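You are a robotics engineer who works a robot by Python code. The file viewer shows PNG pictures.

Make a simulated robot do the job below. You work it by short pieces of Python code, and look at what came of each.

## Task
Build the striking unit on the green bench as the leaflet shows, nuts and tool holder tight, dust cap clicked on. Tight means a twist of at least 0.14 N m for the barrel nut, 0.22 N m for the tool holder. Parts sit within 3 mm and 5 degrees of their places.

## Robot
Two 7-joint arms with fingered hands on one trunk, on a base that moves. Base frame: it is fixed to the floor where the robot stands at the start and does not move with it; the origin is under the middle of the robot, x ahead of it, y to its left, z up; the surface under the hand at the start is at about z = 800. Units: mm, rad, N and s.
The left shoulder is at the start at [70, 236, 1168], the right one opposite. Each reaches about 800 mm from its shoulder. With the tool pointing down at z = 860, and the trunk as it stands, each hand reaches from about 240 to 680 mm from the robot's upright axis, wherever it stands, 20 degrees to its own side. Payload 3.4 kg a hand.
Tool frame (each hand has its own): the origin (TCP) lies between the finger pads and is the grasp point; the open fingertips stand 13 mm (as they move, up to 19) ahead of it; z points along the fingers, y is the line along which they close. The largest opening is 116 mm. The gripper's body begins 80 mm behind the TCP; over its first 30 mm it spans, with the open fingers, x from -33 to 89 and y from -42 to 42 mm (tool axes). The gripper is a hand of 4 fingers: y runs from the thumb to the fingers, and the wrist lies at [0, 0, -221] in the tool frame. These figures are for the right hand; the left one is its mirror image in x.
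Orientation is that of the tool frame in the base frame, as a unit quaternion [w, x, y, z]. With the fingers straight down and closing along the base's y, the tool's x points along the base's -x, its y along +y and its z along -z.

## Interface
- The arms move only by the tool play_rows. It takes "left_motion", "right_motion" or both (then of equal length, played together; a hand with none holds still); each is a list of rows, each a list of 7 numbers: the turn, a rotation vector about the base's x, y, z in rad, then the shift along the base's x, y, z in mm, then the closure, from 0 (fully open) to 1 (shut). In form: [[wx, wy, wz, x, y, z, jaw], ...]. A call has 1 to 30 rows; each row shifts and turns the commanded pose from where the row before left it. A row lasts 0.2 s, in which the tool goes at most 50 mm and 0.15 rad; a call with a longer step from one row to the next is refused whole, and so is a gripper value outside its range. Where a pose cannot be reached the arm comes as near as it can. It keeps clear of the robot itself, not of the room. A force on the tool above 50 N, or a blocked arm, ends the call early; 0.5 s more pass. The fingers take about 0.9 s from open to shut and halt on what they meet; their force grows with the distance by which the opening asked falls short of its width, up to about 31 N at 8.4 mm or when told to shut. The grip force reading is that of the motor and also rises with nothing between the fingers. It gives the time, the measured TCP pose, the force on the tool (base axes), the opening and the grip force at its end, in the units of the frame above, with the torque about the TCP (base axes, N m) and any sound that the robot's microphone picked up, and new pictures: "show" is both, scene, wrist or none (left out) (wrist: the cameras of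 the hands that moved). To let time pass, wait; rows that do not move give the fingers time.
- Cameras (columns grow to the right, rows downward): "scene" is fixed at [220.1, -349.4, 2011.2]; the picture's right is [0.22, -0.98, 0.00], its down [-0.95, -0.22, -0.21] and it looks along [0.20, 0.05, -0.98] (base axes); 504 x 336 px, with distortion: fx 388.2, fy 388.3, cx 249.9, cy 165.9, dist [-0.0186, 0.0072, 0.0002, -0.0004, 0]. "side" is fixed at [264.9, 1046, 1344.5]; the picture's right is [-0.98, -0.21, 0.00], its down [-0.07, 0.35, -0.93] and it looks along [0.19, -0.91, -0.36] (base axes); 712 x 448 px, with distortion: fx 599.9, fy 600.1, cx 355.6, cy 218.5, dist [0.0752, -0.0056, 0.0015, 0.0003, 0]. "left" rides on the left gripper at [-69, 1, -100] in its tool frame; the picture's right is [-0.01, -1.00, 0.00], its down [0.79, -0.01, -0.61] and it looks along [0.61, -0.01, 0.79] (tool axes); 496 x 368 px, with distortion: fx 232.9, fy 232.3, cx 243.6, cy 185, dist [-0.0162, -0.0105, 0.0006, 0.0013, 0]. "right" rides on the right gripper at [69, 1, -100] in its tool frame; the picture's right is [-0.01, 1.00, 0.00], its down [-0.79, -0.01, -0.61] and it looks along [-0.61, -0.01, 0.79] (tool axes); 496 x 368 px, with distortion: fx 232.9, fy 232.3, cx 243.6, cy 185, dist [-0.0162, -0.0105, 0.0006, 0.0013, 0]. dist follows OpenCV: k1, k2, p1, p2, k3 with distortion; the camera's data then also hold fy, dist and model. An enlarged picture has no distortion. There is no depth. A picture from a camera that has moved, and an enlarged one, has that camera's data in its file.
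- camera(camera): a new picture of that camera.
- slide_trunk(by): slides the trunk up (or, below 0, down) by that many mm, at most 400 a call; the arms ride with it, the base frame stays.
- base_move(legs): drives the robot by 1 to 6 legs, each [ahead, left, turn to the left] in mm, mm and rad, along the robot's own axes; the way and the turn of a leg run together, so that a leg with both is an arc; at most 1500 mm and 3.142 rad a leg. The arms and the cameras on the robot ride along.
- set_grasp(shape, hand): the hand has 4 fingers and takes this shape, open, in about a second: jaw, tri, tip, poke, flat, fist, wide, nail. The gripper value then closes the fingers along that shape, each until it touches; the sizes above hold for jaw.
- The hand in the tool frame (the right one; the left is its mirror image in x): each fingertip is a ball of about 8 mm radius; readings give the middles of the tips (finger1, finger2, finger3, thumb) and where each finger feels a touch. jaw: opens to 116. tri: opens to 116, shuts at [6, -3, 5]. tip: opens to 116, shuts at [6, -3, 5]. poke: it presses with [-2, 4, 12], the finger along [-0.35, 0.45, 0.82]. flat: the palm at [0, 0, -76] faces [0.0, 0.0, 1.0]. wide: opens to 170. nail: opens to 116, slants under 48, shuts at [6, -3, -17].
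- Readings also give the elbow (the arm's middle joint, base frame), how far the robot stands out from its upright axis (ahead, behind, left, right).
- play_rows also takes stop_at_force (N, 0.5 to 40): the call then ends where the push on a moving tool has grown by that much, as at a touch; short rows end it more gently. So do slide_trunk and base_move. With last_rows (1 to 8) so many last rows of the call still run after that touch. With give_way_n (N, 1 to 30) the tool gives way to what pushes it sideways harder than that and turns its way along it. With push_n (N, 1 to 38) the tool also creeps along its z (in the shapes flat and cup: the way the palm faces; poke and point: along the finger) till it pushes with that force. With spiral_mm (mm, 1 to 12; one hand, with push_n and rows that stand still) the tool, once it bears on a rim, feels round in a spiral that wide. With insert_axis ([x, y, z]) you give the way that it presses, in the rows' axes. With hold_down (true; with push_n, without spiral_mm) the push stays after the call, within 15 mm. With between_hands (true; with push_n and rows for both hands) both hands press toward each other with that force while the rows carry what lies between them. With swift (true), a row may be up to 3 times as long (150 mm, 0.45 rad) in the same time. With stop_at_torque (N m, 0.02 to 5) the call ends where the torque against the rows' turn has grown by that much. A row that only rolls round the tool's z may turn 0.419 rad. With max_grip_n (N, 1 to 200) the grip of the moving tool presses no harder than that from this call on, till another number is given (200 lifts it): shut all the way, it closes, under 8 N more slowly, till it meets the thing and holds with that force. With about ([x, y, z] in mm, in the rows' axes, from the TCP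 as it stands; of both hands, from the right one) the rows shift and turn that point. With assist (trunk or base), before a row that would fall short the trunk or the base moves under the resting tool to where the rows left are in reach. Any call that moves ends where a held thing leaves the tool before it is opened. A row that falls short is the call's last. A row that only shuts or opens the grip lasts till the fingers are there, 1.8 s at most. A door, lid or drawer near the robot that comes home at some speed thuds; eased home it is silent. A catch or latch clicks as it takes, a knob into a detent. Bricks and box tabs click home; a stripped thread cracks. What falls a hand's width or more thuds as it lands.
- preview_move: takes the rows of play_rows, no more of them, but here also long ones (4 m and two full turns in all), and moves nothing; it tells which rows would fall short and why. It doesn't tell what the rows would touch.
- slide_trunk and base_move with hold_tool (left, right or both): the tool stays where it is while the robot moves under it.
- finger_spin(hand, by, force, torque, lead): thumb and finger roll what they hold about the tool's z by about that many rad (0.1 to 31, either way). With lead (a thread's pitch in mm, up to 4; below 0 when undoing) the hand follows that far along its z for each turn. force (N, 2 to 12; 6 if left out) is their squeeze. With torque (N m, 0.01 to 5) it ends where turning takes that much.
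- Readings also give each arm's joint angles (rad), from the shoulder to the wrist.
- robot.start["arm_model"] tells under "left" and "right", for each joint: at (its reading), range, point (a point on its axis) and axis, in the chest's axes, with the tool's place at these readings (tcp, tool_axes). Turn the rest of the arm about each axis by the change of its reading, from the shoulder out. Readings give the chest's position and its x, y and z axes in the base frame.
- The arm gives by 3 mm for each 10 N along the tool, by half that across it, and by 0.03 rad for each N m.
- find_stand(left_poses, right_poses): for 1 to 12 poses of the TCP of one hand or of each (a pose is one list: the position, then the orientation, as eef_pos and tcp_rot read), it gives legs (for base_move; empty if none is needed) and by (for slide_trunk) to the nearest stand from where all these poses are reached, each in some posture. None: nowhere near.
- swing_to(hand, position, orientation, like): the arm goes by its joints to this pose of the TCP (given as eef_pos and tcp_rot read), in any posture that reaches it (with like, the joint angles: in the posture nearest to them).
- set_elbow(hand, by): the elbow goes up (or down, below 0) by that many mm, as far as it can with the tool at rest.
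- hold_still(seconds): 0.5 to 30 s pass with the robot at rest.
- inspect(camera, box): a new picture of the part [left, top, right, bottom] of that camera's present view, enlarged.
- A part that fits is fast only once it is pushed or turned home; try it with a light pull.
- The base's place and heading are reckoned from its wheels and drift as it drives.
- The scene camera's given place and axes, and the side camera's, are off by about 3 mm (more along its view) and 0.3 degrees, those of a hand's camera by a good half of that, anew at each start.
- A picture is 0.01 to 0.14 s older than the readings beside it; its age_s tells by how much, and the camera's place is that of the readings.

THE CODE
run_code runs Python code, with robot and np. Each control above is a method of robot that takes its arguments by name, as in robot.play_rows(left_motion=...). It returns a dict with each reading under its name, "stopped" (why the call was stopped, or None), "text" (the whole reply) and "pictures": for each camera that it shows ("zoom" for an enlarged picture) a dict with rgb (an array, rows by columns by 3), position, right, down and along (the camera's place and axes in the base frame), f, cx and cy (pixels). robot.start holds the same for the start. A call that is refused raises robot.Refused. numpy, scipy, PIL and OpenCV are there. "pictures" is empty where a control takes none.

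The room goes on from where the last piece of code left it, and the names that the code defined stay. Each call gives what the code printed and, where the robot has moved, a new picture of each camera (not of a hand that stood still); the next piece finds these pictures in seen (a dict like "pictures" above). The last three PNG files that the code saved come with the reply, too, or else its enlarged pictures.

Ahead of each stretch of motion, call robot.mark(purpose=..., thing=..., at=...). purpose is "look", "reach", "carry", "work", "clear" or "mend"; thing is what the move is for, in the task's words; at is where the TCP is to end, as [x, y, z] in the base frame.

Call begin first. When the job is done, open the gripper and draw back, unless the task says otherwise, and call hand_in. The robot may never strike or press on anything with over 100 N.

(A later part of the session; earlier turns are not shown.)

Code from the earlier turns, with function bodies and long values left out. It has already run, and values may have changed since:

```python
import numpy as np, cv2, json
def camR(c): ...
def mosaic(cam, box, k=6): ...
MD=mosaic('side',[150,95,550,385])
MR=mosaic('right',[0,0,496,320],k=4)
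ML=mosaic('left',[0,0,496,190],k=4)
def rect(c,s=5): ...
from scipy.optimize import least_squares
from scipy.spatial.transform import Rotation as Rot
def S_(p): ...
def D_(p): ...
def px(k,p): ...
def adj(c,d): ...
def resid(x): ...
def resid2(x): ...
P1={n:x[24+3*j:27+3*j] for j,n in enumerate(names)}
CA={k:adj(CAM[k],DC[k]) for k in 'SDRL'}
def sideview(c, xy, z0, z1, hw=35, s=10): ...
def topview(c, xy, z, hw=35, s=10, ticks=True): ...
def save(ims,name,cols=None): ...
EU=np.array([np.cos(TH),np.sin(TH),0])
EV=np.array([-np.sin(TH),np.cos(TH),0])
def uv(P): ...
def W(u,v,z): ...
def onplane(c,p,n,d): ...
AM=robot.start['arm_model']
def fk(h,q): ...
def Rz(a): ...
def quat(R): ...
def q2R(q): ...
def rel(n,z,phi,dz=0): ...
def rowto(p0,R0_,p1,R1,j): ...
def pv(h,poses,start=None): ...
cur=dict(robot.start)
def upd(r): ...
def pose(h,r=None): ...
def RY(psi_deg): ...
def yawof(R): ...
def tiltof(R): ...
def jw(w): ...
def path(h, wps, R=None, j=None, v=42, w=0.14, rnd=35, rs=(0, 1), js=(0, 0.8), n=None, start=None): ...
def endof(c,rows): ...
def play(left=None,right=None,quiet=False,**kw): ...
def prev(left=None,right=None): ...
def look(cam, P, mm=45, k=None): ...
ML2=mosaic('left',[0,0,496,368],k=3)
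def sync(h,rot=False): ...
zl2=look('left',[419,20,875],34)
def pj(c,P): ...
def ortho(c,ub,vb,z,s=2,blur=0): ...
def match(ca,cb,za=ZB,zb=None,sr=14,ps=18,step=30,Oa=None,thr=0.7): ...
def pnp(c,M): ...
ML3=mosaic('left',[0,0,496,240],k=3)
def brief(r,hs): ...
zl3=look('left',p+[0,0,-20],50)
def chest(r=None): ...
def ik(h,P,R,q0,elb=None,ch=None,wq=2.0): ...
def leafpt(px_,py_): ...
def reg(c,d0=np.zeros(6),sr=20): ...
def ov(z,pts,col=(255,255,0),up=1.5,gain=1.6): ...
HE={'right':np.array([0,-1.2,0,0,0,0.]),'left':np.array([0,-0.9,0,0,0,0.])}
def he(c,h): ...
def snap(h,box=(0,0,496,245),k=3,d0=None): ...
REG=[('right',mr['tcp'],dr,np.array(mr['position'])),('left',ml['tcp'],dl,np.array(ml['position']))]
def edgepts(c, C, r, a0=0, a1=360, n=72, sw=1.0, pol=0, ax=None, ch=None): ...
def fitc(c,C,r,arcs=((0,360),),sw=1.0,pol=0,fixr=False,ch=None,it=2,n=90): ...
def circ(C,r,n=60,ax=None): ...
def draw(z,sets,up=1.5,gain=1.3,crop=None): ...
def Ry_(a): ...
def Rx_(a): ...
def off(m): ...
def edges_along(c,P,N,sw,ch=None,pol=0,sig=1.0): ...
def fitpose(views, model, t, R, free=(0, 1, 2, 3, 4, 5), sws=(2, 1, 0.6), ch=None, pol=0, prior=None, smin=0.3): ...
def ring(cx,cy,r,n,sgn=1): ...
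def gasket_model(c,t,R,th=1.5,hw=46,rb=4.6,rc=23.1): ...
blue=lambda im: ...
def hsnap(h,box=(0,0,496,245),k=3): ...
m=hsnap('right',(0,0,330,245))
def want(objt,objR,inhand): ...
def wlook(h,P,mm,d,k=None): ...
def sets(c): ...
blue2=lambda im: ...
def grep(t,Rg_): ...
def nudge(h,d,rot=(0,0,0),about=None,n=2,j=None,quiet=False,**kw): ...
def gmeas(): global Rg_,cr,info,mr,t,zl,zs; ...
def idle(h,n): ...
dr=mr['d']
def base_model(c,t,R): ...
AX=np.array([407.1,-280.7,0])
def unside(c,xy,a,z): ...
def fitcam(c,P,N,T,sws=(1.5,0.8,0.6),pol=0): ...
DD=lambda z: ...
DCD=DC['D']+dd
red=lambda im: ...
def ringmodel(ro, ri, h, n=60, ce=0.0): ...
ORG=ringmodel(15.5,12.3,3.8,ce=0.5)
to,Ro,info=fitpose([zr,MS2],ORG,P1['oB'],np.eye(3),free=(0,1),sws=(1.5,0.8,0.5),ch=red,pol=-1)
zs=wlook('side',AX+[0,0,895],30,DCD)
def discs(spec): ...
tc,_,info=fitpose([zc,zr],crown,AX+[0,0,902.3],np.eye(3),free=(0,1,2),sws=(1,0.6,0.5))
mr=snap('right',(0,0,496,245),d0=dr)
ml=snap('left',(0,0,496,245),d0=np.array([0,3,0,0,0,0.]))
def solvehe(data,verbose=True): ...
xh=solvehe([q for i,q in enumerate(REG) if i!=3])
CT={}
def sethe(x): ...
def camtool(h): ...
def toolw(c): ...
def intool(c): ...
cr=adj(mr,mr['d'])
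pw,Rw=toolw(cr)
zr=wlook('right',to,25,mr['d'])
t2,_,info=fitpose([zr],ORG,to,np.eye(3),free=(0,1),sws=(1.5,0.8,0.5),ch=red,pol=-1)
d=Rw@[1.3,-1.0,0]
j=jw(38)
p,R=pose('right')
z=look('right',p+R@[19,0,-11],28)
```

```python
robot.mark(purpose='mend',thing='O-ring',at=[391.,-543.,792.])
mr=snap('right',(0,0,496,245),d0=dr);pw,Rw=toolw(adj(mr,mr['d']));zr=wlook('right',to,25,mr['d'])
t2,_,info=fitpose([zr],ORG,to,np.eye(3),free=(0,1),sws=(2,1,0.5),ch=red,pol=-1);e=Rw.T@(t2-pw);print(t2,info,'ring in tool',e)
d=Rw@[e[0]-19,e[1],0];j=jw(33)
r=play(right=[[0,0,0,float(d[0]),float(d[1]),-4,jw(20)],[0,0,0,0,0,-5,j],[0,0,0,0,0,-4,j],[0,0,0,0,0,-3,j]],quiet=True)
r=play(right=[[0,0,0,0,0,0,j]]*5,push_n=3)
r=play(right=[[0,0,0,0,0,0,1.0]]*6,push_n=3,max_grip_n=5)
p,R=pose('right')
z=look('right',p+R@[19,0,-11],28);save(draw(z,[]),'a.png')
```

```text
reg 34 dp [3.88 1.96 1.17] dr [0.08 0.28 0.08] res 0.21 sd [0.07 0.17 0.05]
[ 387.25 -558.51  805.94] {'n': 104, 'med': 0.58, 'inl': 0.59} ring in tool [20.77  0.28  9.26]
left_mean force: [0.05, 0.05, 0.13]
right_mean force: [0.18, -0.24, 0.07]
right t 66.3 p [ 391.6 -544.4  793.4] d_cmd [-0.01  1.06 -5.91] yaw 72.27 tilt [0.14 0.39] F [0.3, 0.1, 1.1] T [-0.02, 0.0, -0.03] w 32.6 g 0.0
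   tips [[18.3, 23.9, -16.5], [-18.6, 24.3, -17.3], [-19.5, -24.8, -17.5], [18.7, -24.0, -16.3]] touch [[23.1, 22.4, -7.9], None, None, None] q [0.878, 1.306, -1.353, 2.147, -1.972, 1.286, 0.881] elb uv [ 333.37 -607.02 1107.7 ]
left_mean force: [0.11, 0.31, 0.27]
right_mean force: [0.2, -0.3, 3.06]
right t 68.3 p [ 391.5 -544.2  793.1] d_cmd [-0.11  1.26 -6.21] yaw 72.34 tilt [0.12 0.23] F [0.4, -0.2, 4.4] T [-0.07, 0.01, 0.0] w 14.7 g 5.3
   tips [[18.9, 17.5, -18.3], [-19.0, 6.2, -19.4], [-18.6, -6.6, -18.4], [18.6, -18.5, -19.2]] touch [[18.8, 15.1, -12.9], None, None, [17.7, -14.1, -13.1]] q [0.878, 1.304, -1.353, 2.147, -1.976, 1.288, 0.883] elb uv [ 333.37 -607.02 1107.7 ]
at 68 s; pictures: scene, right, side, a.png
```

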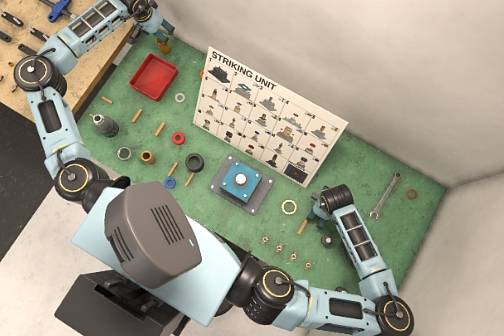

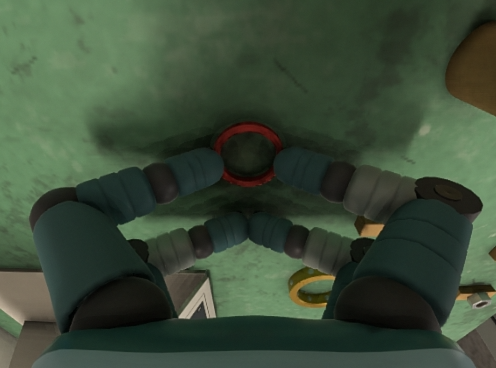

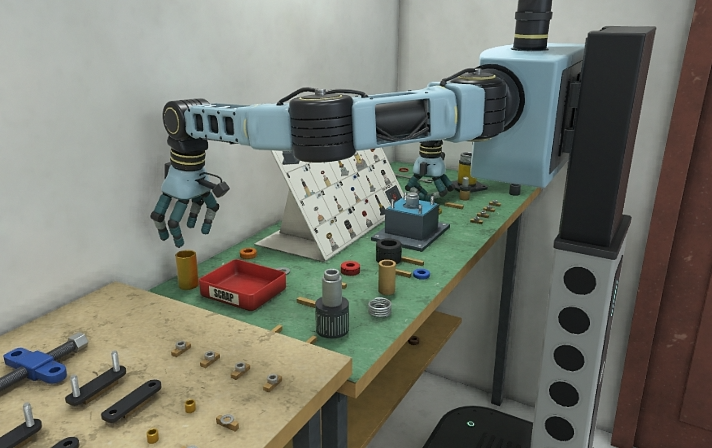

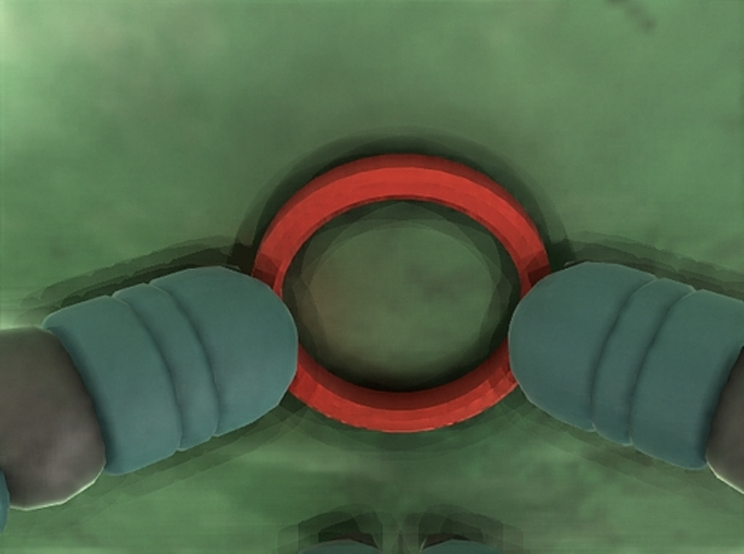

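```python
robot.mark(purpose='carry',thing='O-ring',at=[float(a) for a in AX+[0,0,895]+19*EV])
r=play(right=[[0,0,0,0,0,1,1.0],[0,0,0,0,0,3,1.0],[0,0,0,0,0,8,1.0],[0,0,0,0,0,8,1.0]])
p,R=pose('right')
z=look('right',p+R@[19,0,-11],28);save(draw(z,[]),'a.png')
```

```text
right t 69.6 p [ 391.2 -544.1  811.1] d_cmd [-0.41  1.36 -8.21] yaw 72.34 tilt [0.05 0.32] F [0.5, 0.0, -0.1] T [-0.02, 0.04, -0.03] w 13.8 g 4.6
   tips [[18.9, 17.5, -18.3], [-19.0, 6.2, -19.4], [-18.6, -6.6, -18.4], [19.4, -17.7, -17.8]] touch [[20.6, 16.0, -9.7], None, None, [18.2, -15.0, -10.6]] q [0.901, 1.332, -1.325, 2.185, -1.934, 1.325, 0.881] elb uv [ 330.03 -610.71 1115.4 ]
at 70 s; pictures: scene, right, side, a.png
```

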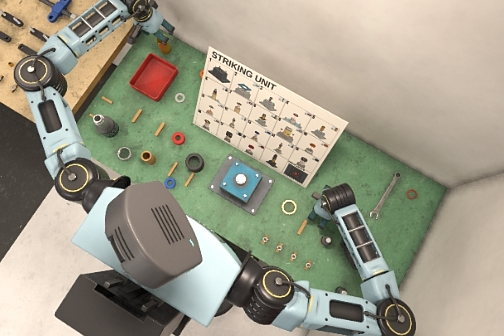

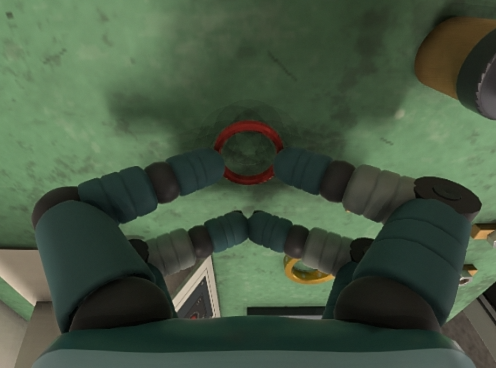

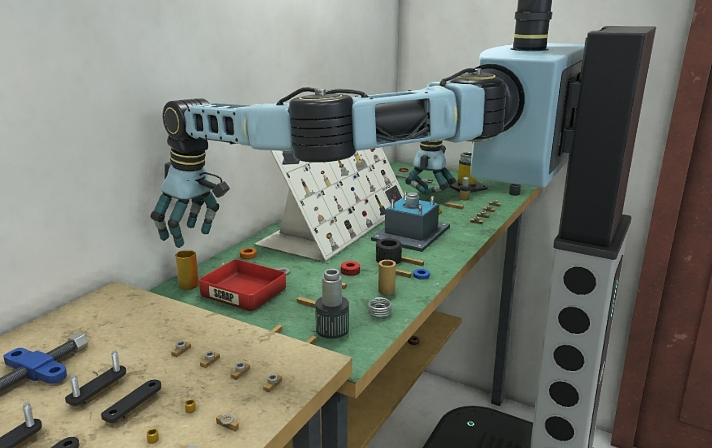

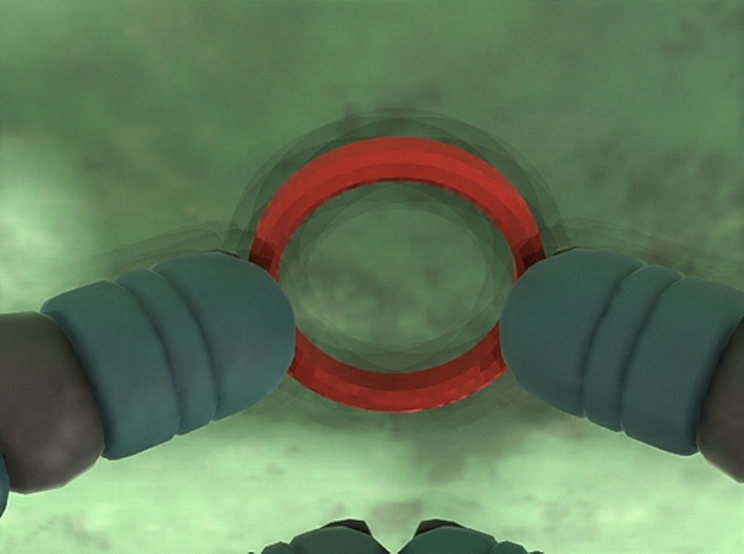

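```python
def odom(Pw):  # world minus reading at a place
    return xh[:3]+np.cross(xh[3:6]/500,np.array(Pw)-W(450,-140,950))
def rd(Pw): return np.array(Pw)-odom(Pw)
ORG=ringmodel(15.45,12.3,3.6,ce=0.6)
zt=intool(z)
ti,Ri,info=fitpose([zt],ORG,[19.5,0,-11.3],np.diag([1.,-1,-1]),free=(0,1,2,3,4),sws=(1.5,0.8,0.5),ch=red,pol=-1,prior=[3,3,1,2,2,2]);print(ti,Ri[:,2],info)
Rt=RY(72.2)
tg=rd(AX+[0,0,903+5+3.6])-Rt@ti
p=pose('right')[0];sync('right')
rows=path('right',[p+[0,0,115],tg+[0,0,30],tg],R=Rt,v=36,rnd=50)
if prev(right=rows): r=play(right=rows)
def ringcrown(h='right',zc=903.0):
    global mr,zr,zs,ti,Ri
    mr=snap(h,(0,0,496,245),d0=dr);pw,Rw=toolw(adj(mr,mr['d']))
    zr=wlook(h,pw+Rw@ti+[0,0,-6],28,mr['d']);zs=wlook('side',AX+[0,0,zc],30,DCD)
    t,R_,info=fitpose([zr],ORG,pw+Rw@ti,Rw@Ri,free=(0,1,2,3,4),sws=(1.2,0.8,0.5),ch=red,pol=-1,prior=[3,3,0.7,2,2,2])
    print('ring',uv(t-AX),'tilt',uv(np.r_[tiltof(R_),0]),info,'in tool',Rw.T@(t-pw))
    return t,R_
t,R_=ringcrown()
save([draw(zr,[ORG(zr,t,R_)[0]@R_.T+t,circ(tc*[1,1,0]+[0,0,903],10.9)]),sideview(zs,AX[:2],880,930,30,10)],'a.png')
```

```text
[ 19.31   0.87 -11.08] [-0.03 -0.   -1.  ] {'n': 97, 'med': 0.35, 'inl': 0.72}
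preview: ['every row is in reach']
right t 72.8 p [ 411.6 -265.9  898.8] d_cmd [-1.   -0.36  0.61] yaw 72.18 tilt [0.03 0.16] F [0.2, -0.4, -0.1] T [-0.01, 0.01, 0.04] w 13.2 g 4.6
   tips [[18.9, 17.5, -18.3], [-19.3, 6.2, -17.6], [-19.4, -5.9, -17.5], [19.4, -17.7, -17.8]] touch [[21.1, 14.0, -8.4], None, None, [17.5, -16.4, -8.8]] q [1.274, 0.407, -1.496, 2.201, -1.822, 1.689, 1.773] elb uv [ 502.68 -433.47 1087.4 ]
reg 57 dp [2.44 0.62 0.18] dr [0.06 0.13 0.12] res 0.11 sd [0.07 0.06 0.05]
ring [  0.17  -1.77 912.28] tilt [0.18 1.62 0.  ] {'n': 99, 'med': 0.43, 'inl': 0.78} in tool [ 19.45   0.28 -11.01]
at 73 s; pictures: scene, right, side, a.png
```

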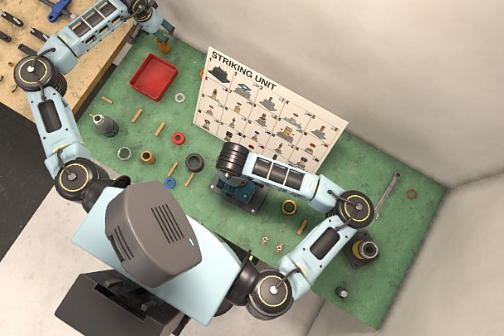

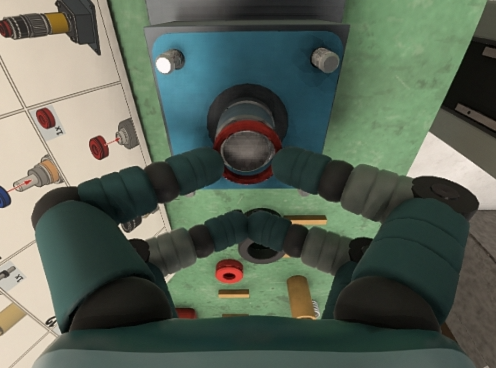

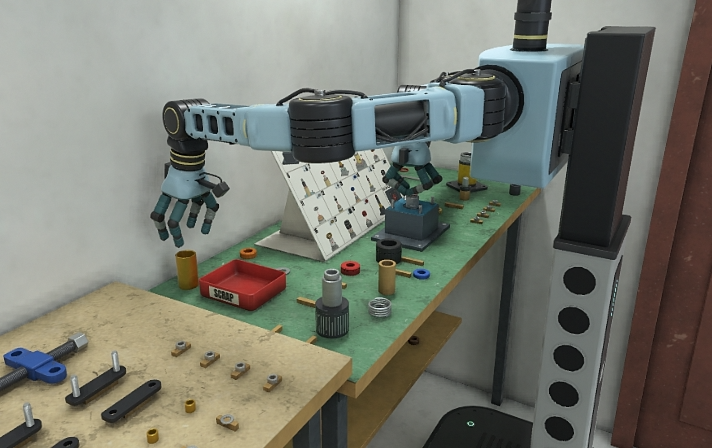

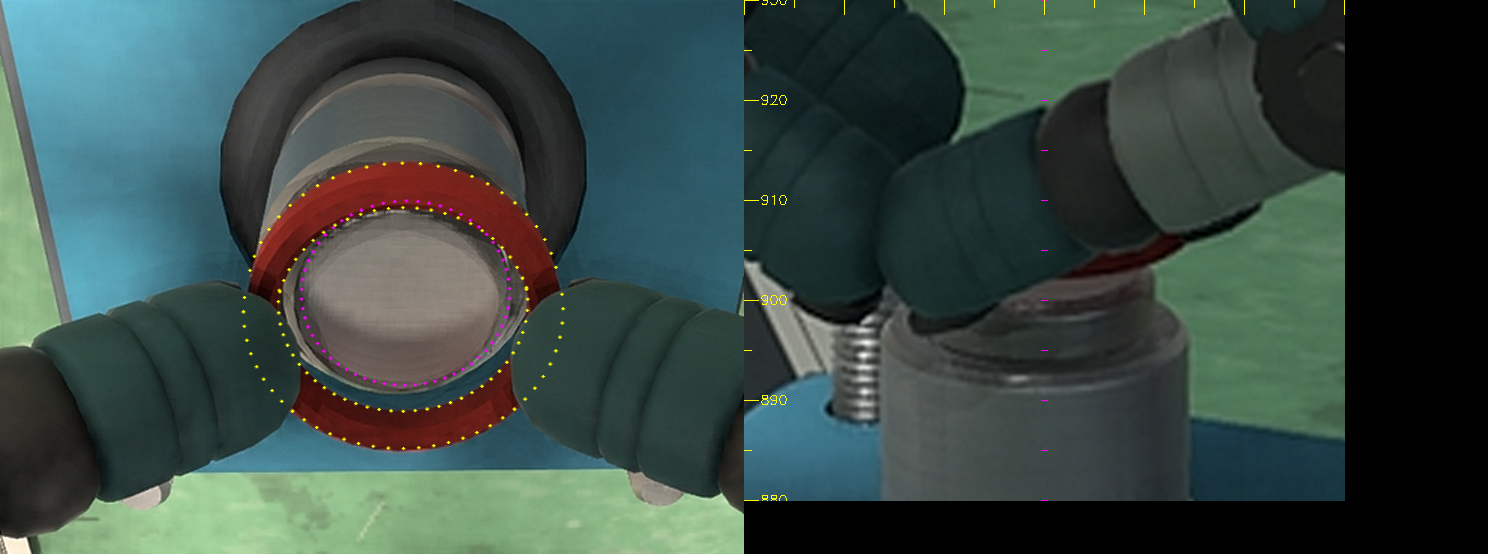

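```python
d=0.15*EU+2.4*EV
r=play(right=[[0,0,0,float(d[0]),float(d[1]),-2,1.0]]+[[0,0,0,0,0,-2,1.0]]*6,stop_at_force=2.5)
t,R_=ringcrown()
save([draw(zr,[ORG(zr,t,R_)[0]@R_.T+t]),sideview(zs,AX[:2],880,930,30,10)],'a.png')
```

```text
STOPPED stopped in row 6 (right hand): the force on the tool changed by as much as was asked; the commanded pose now lies on the row's line, as far along as the tool got
stopped in row 6 (right hand): the force on the tool changed by as much as was asked; the commanded pose now lies on the row's line, as far along as the tool got
right t 74.4 p [ 412.8 -263.7  891.7] d_cmd [-0.68 -0.4   7.51] yaw 72.18 tilt [0.12 0.23] F [-0.8, -1.7, 1.1] T [0.0, 0.02, -0.02] w 13.2 g 5.4
   tips [[18.7, 17.4, -18.8], [-19.3, 6.2, -17.6], [-19.4, -5.9, -17.5], [19.4, -17.7, -17.8]] touch [[21.1, 15.0, -11.1], None, None, [18.4, -14.6, -10.4]] q [1.264, 0.394, -1.51, 2.185, -1.841, 1.679, 1.77] elb uv [ 503.08 -428.19 1088.2 ]
reg 51 dp [3.5  1.23 1.43] dr [-0.07  0.12 -0.02] res 0.11 sd [0.08 0.07 0.05]
ring [  0.59   1.99 905.63] tilt [0.48 9.39 0.  ] {'n': 94, 'med': 0.58, 'inl': 0.67} in tool [ 19.17   0.23 -10.94]
at 74 s; pictures: scene, right, side, a.png
```

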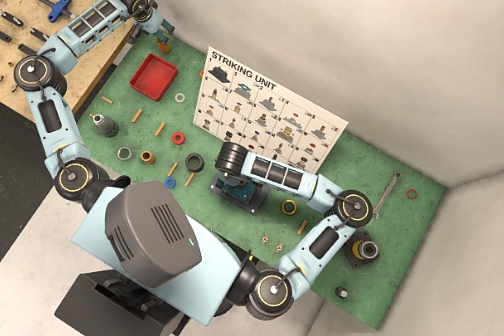

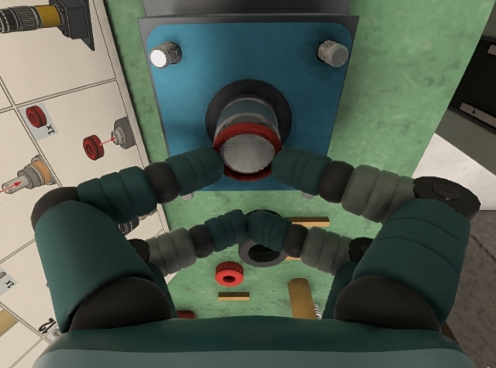

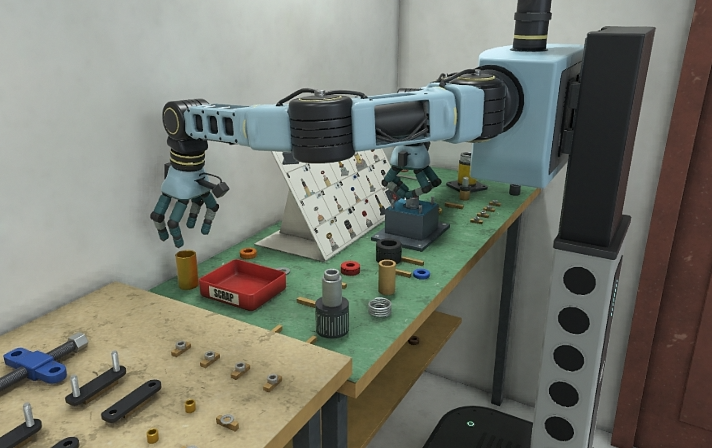

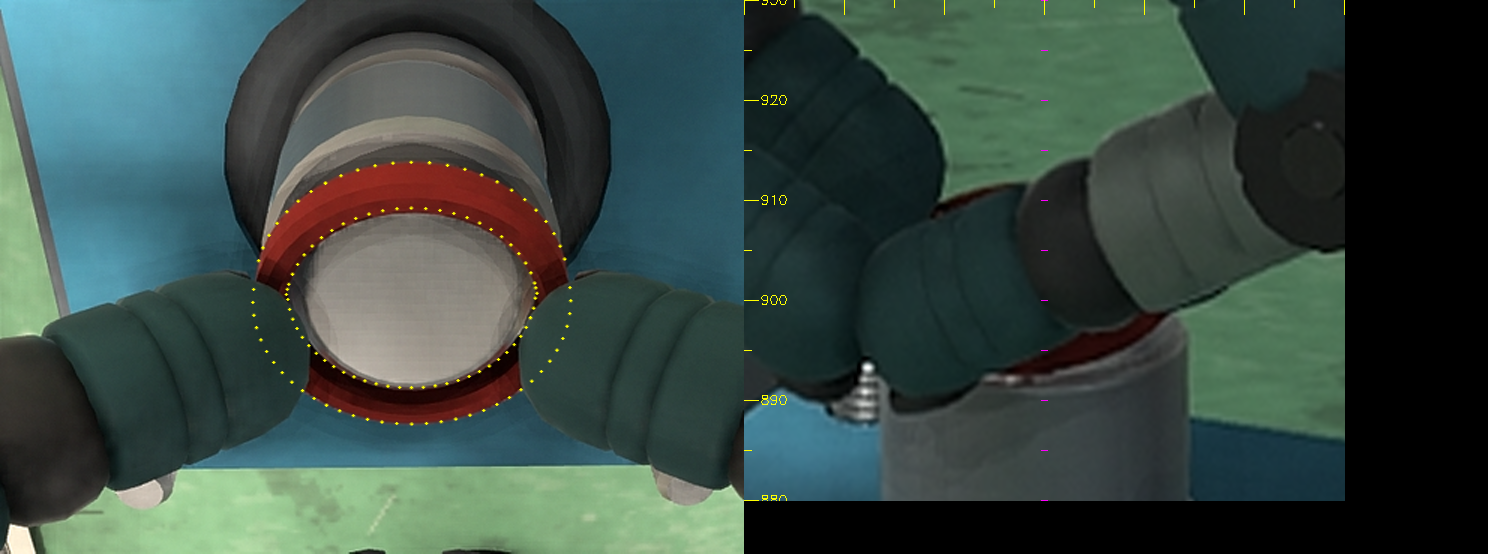

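```python
robot.mark(purpose='work',thing='O-ring',at=[float(a) for a in pose('right')[0]-[0,0,4]])
d=-0.2*EU-1.3*EV
r=play(right=[[0,0,0,float(d[0]),float(d[1]),0,1.0]]+[[0,0,0,0,0,0,1.0]]*4,push_n=2)
Ri=Rot.from_rotvec([0,np.radians(0),0]).as_matrix()@Ri
t,R_=ringcrown()
save([draw(zr,[ORG(zr,t,R_)[0]@R_.T+t]),sideview(zs,AX[:2],880,930,30,10)],'a.png')
```

```text
left_mean force: [0.0, 0.01, 0.08]
right_mean force: [0.22, 0.35, 2.35]
right t 75.6 p [ 412.5 -264.2  891.3] d_cmd [-0.39  0.27  7.11] yaw 72.18 tilt [0.03 0.16] F [0.8, -0.2, 3.2] T [-0.06, 0.05, 0.0] w 12.9 g 5.6
   tips [[19.0, 17.1, -18.2], [-19.3, 6.2, -17.6], [-19.4, -5.9, -17.5], [19.4, -17.7, -17.8]] touch [[20.8, 15.2, -10.4], None, None, [17.9, -15.2, -9.6]] q [1.264, 0.398, -1.511, 2.187, -1.841, 1.679, 1.768] elb uv [ 505.83 -428.89 1086.3 ]
reg 52 dp [3.43 1.21 1.45] dr [-0.07  0.11 -0.01] res 0.12 sd [0.09 0.07 0.06]
ring [  0.39   1.43 905.91] tilt [-0.06  6.44  0.  ] {'n': 82, 'med': 0.58, 'inl': 0.68} in tool [ 19.17   0.33 -11.54]
at 76 s; pictures: scene, side, a.png
```

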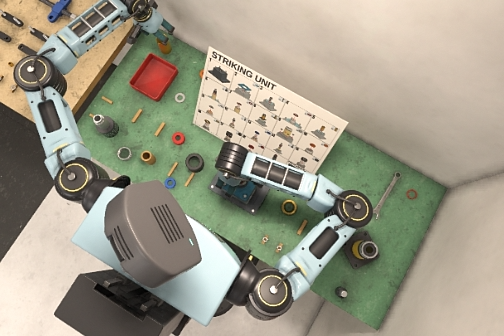

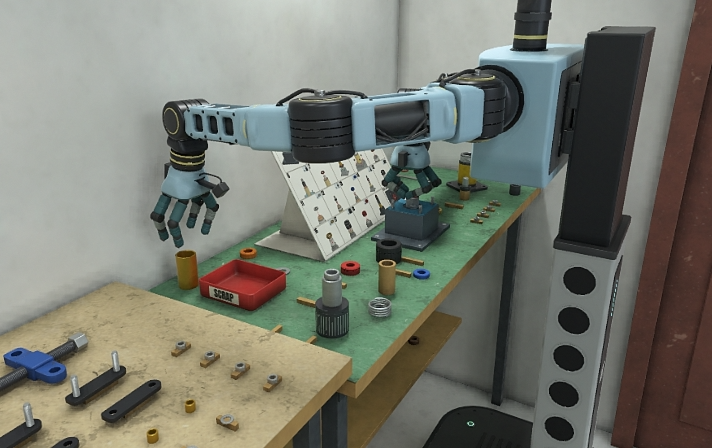

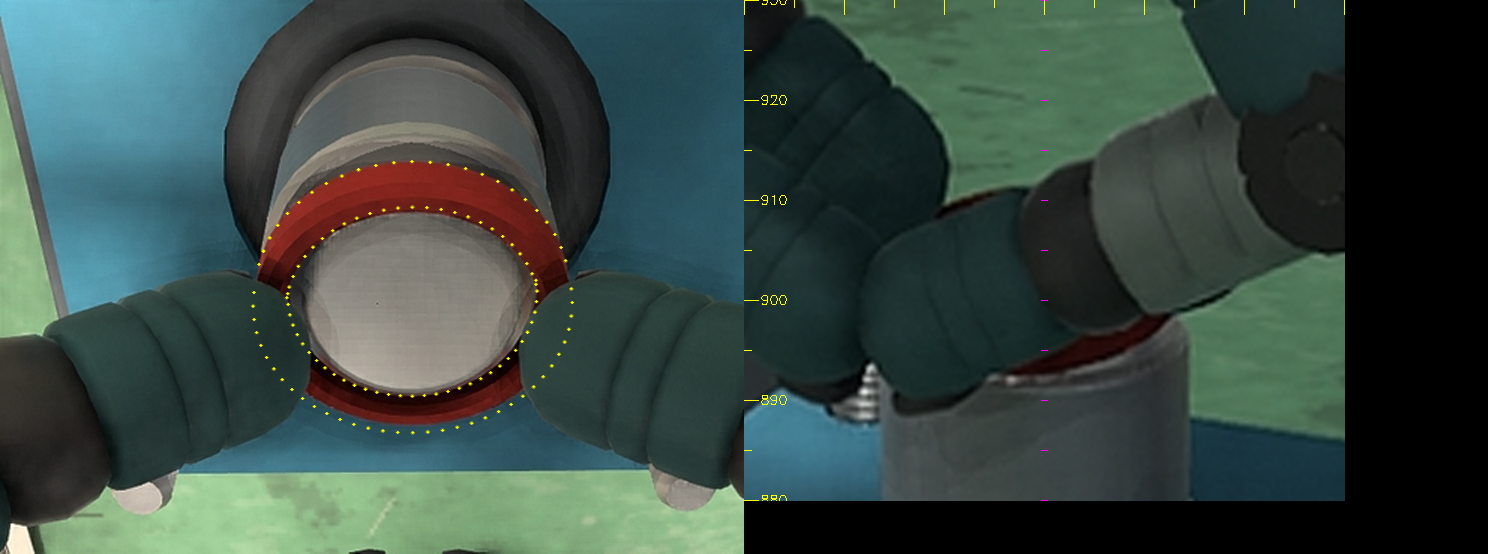

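```python
d=-1.0*EV
r=play(right=[[0,0,0,0,0,1.2,1.0],[0,0,0,float(d[0]),float(d[1]),0,1.0],[0,0,0,0,0,0,1.0]],quiet=True)
r=play(right=[[0,0,0,0,0,0,1.0]]*5,push_n=3)
Ri=Ry_(9)@Ri if (Rw@Ry_(9)@Ri)[:,2]@EV>0 else Ry_(-9)@Ri
t,R_=ringcrown()
save([draw(zr,[ORG(zr,t,R_)[0]@R_.T+t]),sideview(zs,AX[:2],880,930,30,10)],'a.png')
```

```text
left_mean force: [0.13, -0.01, -0.18]
right_mean force: [0.0, -0.1, 0.59]
right t 77.9 p [ 411.8 -263.7  888.9] d_cmd [-0.78  1.73  3.51] yaw 72.18 tilt [0.12 0.23] F [-0.2, -0.4, 2.9] T [-0.01, 0.01, 0.04] w 12.8 g 5.0
   tips [[19.1, 17.9, -18.7], [-19.3, 6.2, -17.6], [-19.4, -5.9, -17.5], [18.4, -17.5, -18.0]] touch [[20.0, 16.4, -10.2], None, None, [17.2, -16.2, -9.7]] q [1.26, 0.401, -1.515, 2.189, -1.848, 1.674, 1.766] elb uv [ 504.8  -430.26 1088.1 ]
reg 45 dp [2.28 0.24 1.52] dr [ 0.06  0.05 -0.01] res 0.14 sd [0.11 0.09 0.08]
ring [ -0.06   0.67 901.73] tilt [1.91 3.71 0.  ] {'n': 64, 'med': 0.32, 'inl': 0.86} in tool [19.07  1.06 -9.39]
at 78 s; pictures: scene, side, a.png
```

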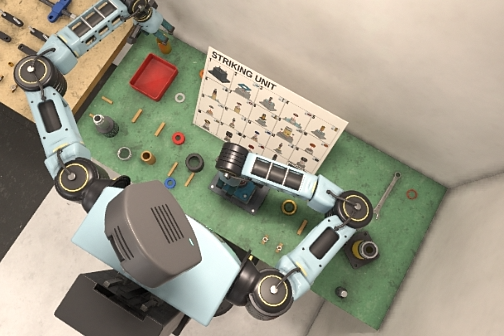

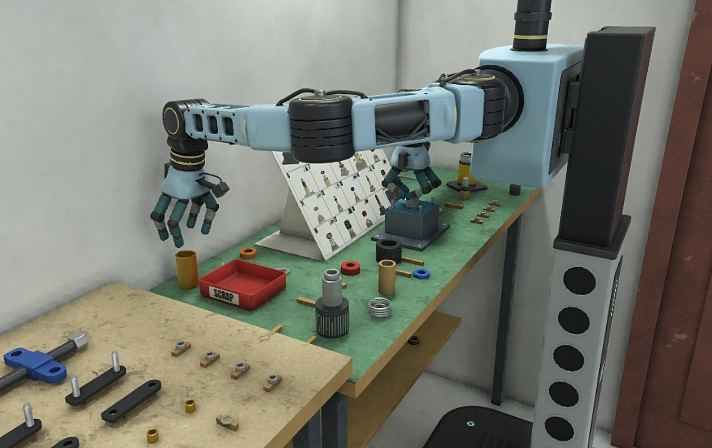

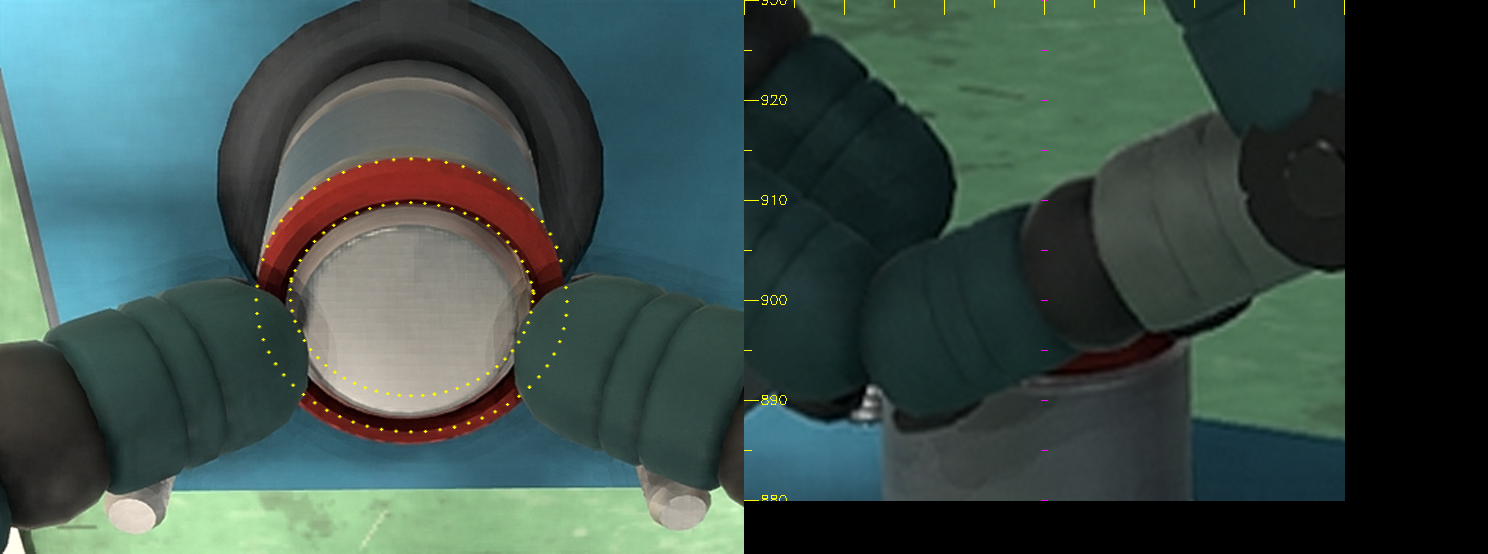

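```python
robot.mark(purpose='clear',thing='O-ring',at=[float(a) for a in pose('right')[0]+[0,0,20]])
r=play(right=[[0,0,0,0,0,0.5,jw(34)],[0,0,0,0,0,0,jw(34)],[0,0,0,0,0,8,jw(34)],[0,0,0,0,0,14,jw(34)]])
mr=snap('right',(0,0,496,245),d0=dr);zr=wlook('right',AX+[0,0,897],28,mr['d']);zs=wlook('side',AX+[0,0,895],30,DCD)
save([draw(zr,[]),sideview(zs,AX[:2],870,920,30,10)],'a.png')
```

```text
right t 80.1 p [ 413.  -264.8  910. ] d_cmd [0.42 0.63 2.11] yaw 72.18 tilt [0.12 0.23] F [0.8, 1.4, 0.2] T [0.01, 0.03, 0.01] w 33.5 g 0.0
   tips [[18.0, 25.0, -16.5], [-19.3, 25.1, -18.0], [-18.9, -24.7, -17.2], [19.3, -25.0, -16.0]] touch None q [1.288, 0.394, -1.47, 2.201, -1.792, 1.709, 1.78] elb uv [ 505.43 -427.96 1095.9 ]
reg 67 dp [ 3.27  0.38 -0.29] dr [-0.1   0.14  0.08] res 0.13 sd [0.09 0.07 0.06]
at 80 s; pictures: scene, right, side, a.png
```

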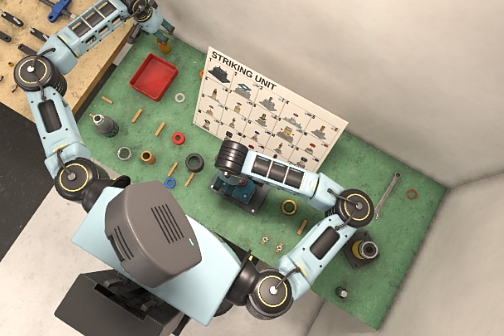

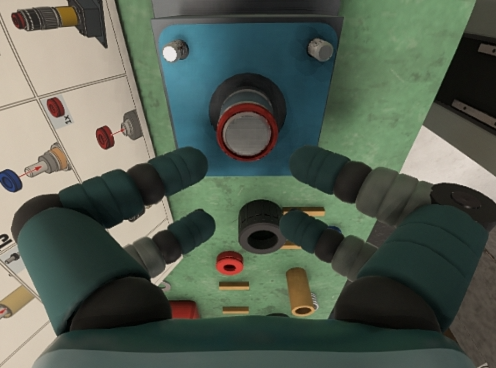

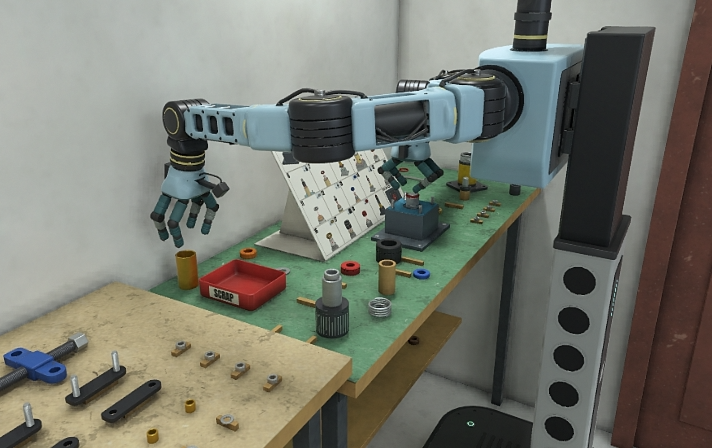

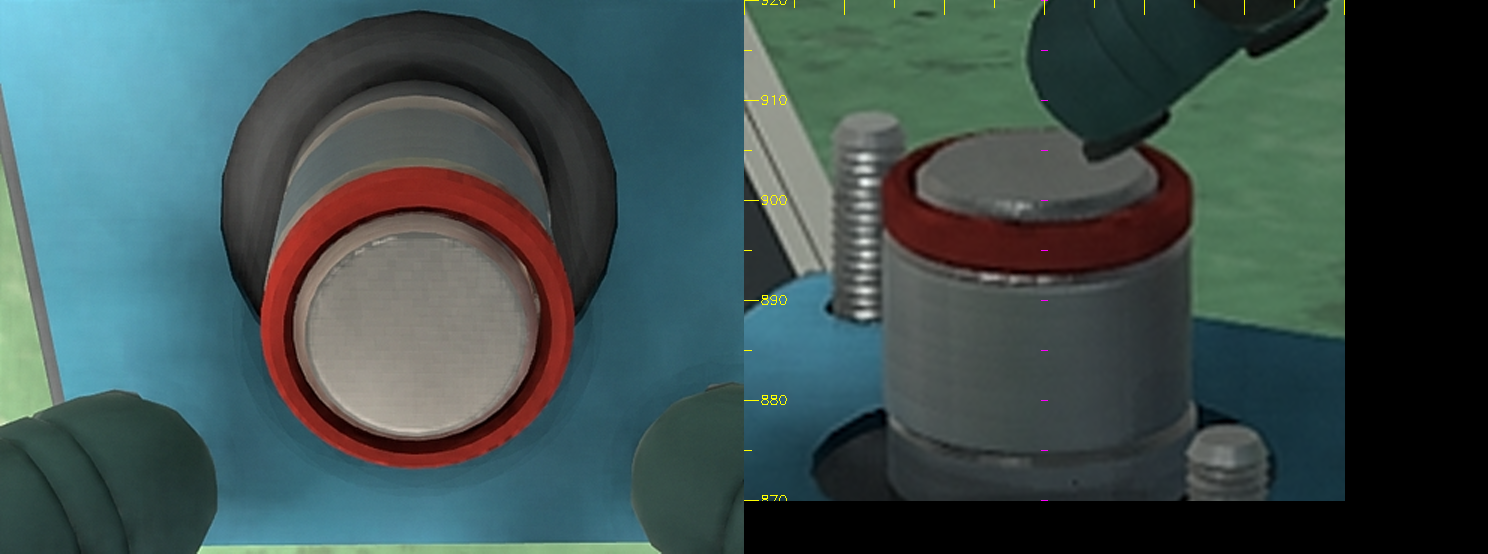

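```python
def swivel(h,P,R,dz=0,q0=None):
    # elbow places that reach a pose, natural branch
    cp,cR=chest();cp=cp+[0,0,dz];rg=np.array(AM[h]['range']);out=[]
    q=np.array(q0 if q0 is not None else cur[h+'_joint angles'])
    for e in np.arange(-200,161,40)+cp[2]:
        best=None
        for s in(q,np.array([1.2,0.9,-1.4,2,-1.6,1.5,1.0]),np.array([0.0,1.0,-0.3,2.2,-1.6,1.5,1.0])):
            qq,err,pts=ik(h,P,R,s,elb=e,ch=(cp,cR))
            if err<0.5 and abs(pts[3][2]-e)<3 and qq[1]<1.57: best=(qq,pts[3]);break
        if best: print('   elb',np.round(uv(best[1])),'q',best[0])
for phi in(45,90):
    Rr=RY(phi-17.8);print('striker',phi);swivel('right',rd(P1['striker']+[0,0,-7])-Rr@[19,0,-17],Rr)
Rr=RY(45-17.8);print('oA');swivel('right',rd(P1['oA']+[0,0,-4])-Rr@[19,0,-8],Rr)
cl=adj(ml,ml['d']);zl=wlook('left',[803,74.7,850],45,ml['d'])
TUBE=ringmodel(19,0,66)
tt,_,info=fitpose([zl,CA['S'],adj(MD,DCD)],discs([(16.3,0,-1)]),[803,74.7,868.4],np.eye(3),free=(0,1,2),sws=(1.5,0.8,0.5));print(tt,info)
save(draw(zl,[circ(tt,16.3),circ(tt-[0,0,0.6],19),circ(tt*[1,1,0]+[0,0,802.5],19)]),'a.png')
```

```text
striker 45
   elb [  87. -439.  966.] q [-0.76  0.25  0.9   2.42 -2.37  1.92  0.46]
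   elb [  66. -472. 1006.] q [-0.93  0.38  0.9   2.42 -2.24  1.78  0.59]
   elb [  57. -500. 1046.] q [-1.09  0.5   0.92  2.42 -2.14  1.64  0.69]
striker 90
   elb [  79. -422.  966.] q [-0.78  0.19  0.92  2.46 -2.39  1.92 -0.37]
   elb [  56. -455. 1006.] q [-0.95  0.32  0.91  2.46 -2.26  1.78 -0.23]
   elb [  45. -484. 1046.] q [-1.11  0.43  0.93  2.46 -2.16  1.64 -0.13]
oA
   elb [ 451. -493. 1047.] q [ 0.91  0.59 -0.23  0.61 -2.6   1.54  0.44]
   elb [ 448. -522. 1086.] q [ 1.13  0.79 -1.2   0.61 -1.78  1.35  0.57]
   elb [ 463. -519. 1126.] q [ 1.45  0.77 -2.13  0.61 -1.06  1.14  0.54]
[802.78  75.24 868.89] {'n': 112, 'med': 0.34, 'inl': 0.86}
at 80 s; pictures: a.png
```

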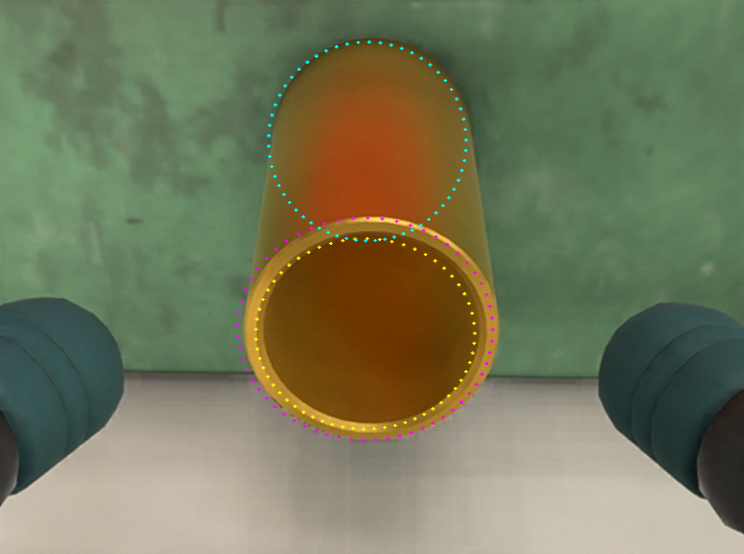

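```python
for phi in(45,90):
    Rr=RY(phi-17.8);print('striker',phi);swivel('right',rd(P1['striker']+[0,0,-7])-Rr@[19,0,-17],Rr,dz=130)
tt=np.array([803.1,76.0,868.5])
pw,Rw=toolw(cl);print('tool world',pw,'reading',pose('left')[0])
dl_=tt+[0,0,-16]-Rw@[0,0,5]-pw;print(dl_)
sync('left');sync('right');pl=pose('left')[0];p=pose('right')[0]
robot.mark(purpose='reach',thing='brass cylinder',at=[float(a) for a in pl+dl_])
rl=path('left',[pl+dl_+[0,0,35],pl+dl_],j=jw(40),v=14,js=(0,0.5))
rr=path('right',[p+[0,0,25]-30*EV,W(470,-420,935)],R=RY(60),v=45,j=jw(30))
n=max(len(rl),len(rr));rl+=[[0,0,0,0,0,0,rl[-1][6]]]*(n-len(rl));rr+=[[0,0,0,0,0,0,rr[-1][6]]]*(n-len(rr))
if prev(left=rl,right=rr): r=play(left=rl,right=rr)
zl=look('left',pose('left')[0],42);zt=intool(zl)
tin,_,info=fitpose([zt],discs([(16.3,0,-1)]),Rw.T@np.array([0,0,16.])+[0,0,5],Rw.T,free=(0,1,2),sws=(2,1,0.5),prior=[3,3,1,1,1,1]);print(tin,info,'axis at tip height',tin+Rw.T@[0,0,-1]*(5-tin[2])/0.985)
save(draw(zt,[circ(tin,16.3,ax=Rw.T),circ(tin,19,ax=Rw.T)]),'a.png')
```

```text
striker 45
striker 90
   elb [  74. -411. 1096.] q [-0.81  0.17  0.64  2.14 -2.59  1.5  -0.42]
   elb [  62. -466. 1136.] q [-0.96  0.39  0.56  2.14 -2.45  1.36 -0.22]
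   elb [  68. -513. 1176.] q [-1.1   0.59  0.52  2.14 -2.36  1.21 -0.05]
tool world [798.82  74.84 918.51] reading [799.   73.8 915. ]
[  3.47   1.41 -61.08]
preview: ['right hand would fall short: row 5, 6, 7, 8 (row 5: joint 4 at its end (1 is at the shoulder); short by 44.0 mm and 0.035 rad; the last pose is in reach with the trunk moved by 50.0 mm; with assist the robot looks for a place from which the rows are in reach)']
[ 8.22 -0.91 -5.54] {'n': 42, 'med': 0.76, 'inl': 0.69} axis at tip height [ 6.41 -0.9   5.01]
at 80 s; pictures: scene, side, a.png
```

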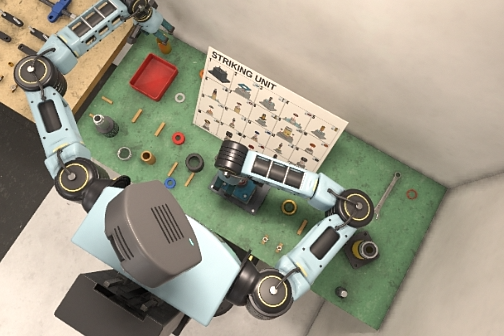

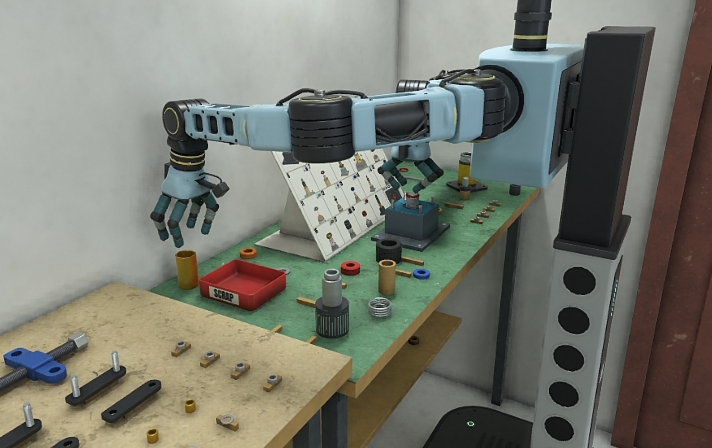

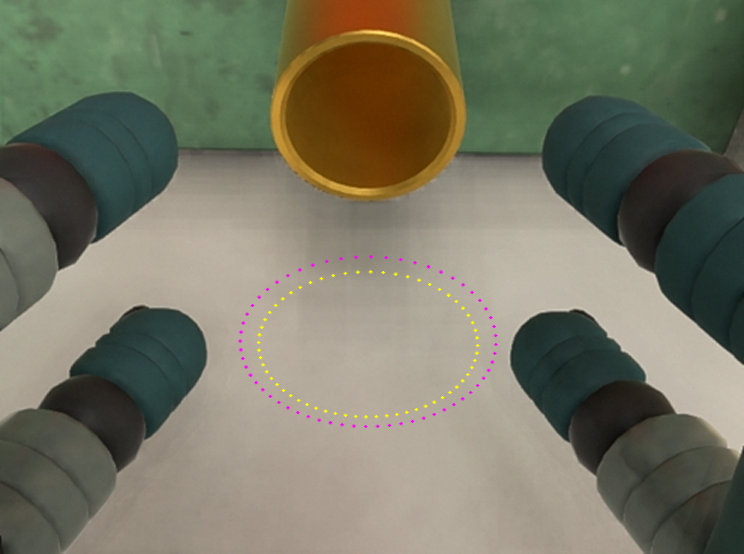

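```python
rl=path('left',[pl+dl_+[0,0,35],pl+dl_],j=jw(40),v=14,js=(0,0.5))
rr=path('right',[p+[0,0,25]-30*EV,W(520,-420,935)],R=RY(72.2),v=45,j=jw(30))
n=max(len(rl),len(rr));rl+=[[0,0,0,0,0,0,rl[-1][6]]]*(n-len(rl));rr+=[[0,0,0,0,0,0,rr[-1][6]]]*(n-len(rr))
if prev(left=rl,right=rr):
    r=play(left=rl,right=rr)
    zl=look('left',pose('left')[0],42);zt=intool(zl)
    tin,_,info=fitpose([zt],discs([(16.1,0,-1),(18.8,-0.5,1)]),Rw.T@np.array([0,0,16.])+[0,0,5],Rw.T,free=(0,1,2),sws=(1.3,0.8,0.5),prior=[3,3,1,1,1,1]);print(tin,info,'axis at tip height',tin+Rw.T@[0,0,-1]*(5-tin[2])/0.985)
    save(draw(zt,[circ(tin,16.3,ax=Rw.T),circ(tin,19,ax=Rw.T)]),'a.png')
```

```text
preview: ['every row is in reach']
left t 82.2 p [801.7  74.  854. ] d_cmd [-0.77 -1.21  0.08] yaw 162.44 tilt [ 9.38 -2.83] F [0.4, 0.4, -0.1] T [-0.02, -0.01, 0.02] w 40.3 g 0.0
   tips [[-19.3, 28.2, 3.7], [19.3, 27.9, 5.2], [19.0, -27.6, 4.4], [-18.6, -27.3, 4.5]] touch None q [1.424, 1.058, -1.651, 1.258, -1.613, 1.183, 1.785] elb uv [ 404.76  348.46 1140.6 ]
right t 82.2 p [ 366.7 -558.5  934.2] d_cmd [-0.31  0.16 -0.8 ] yaw 72.27 tilt [0.17 0.55] F [-0.5, -0.4, -0.6] T [0.01, -0.02, 0.01] w 29.8 g 0.0
   tips [[18.4, 23.0, -17.5], [-18.6, 22.6, -17.7], [-19.4, -22.0, -16.2], [18.8, -22.8, -17.8]] touch None q [1.206, 1.545, -1.239, 2.354, -1.597, 1.546, 0.81] elb uv [ 287.87 -622.65 1164.6 ]
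[  2.85   0.67 -11.31] {'n': 75, 'med': 0.39, 'inl': 0.68} axis at tip height [0.05 0.68 5.01]
at 82 s; pictures: scene, right, left, side, a.png
```

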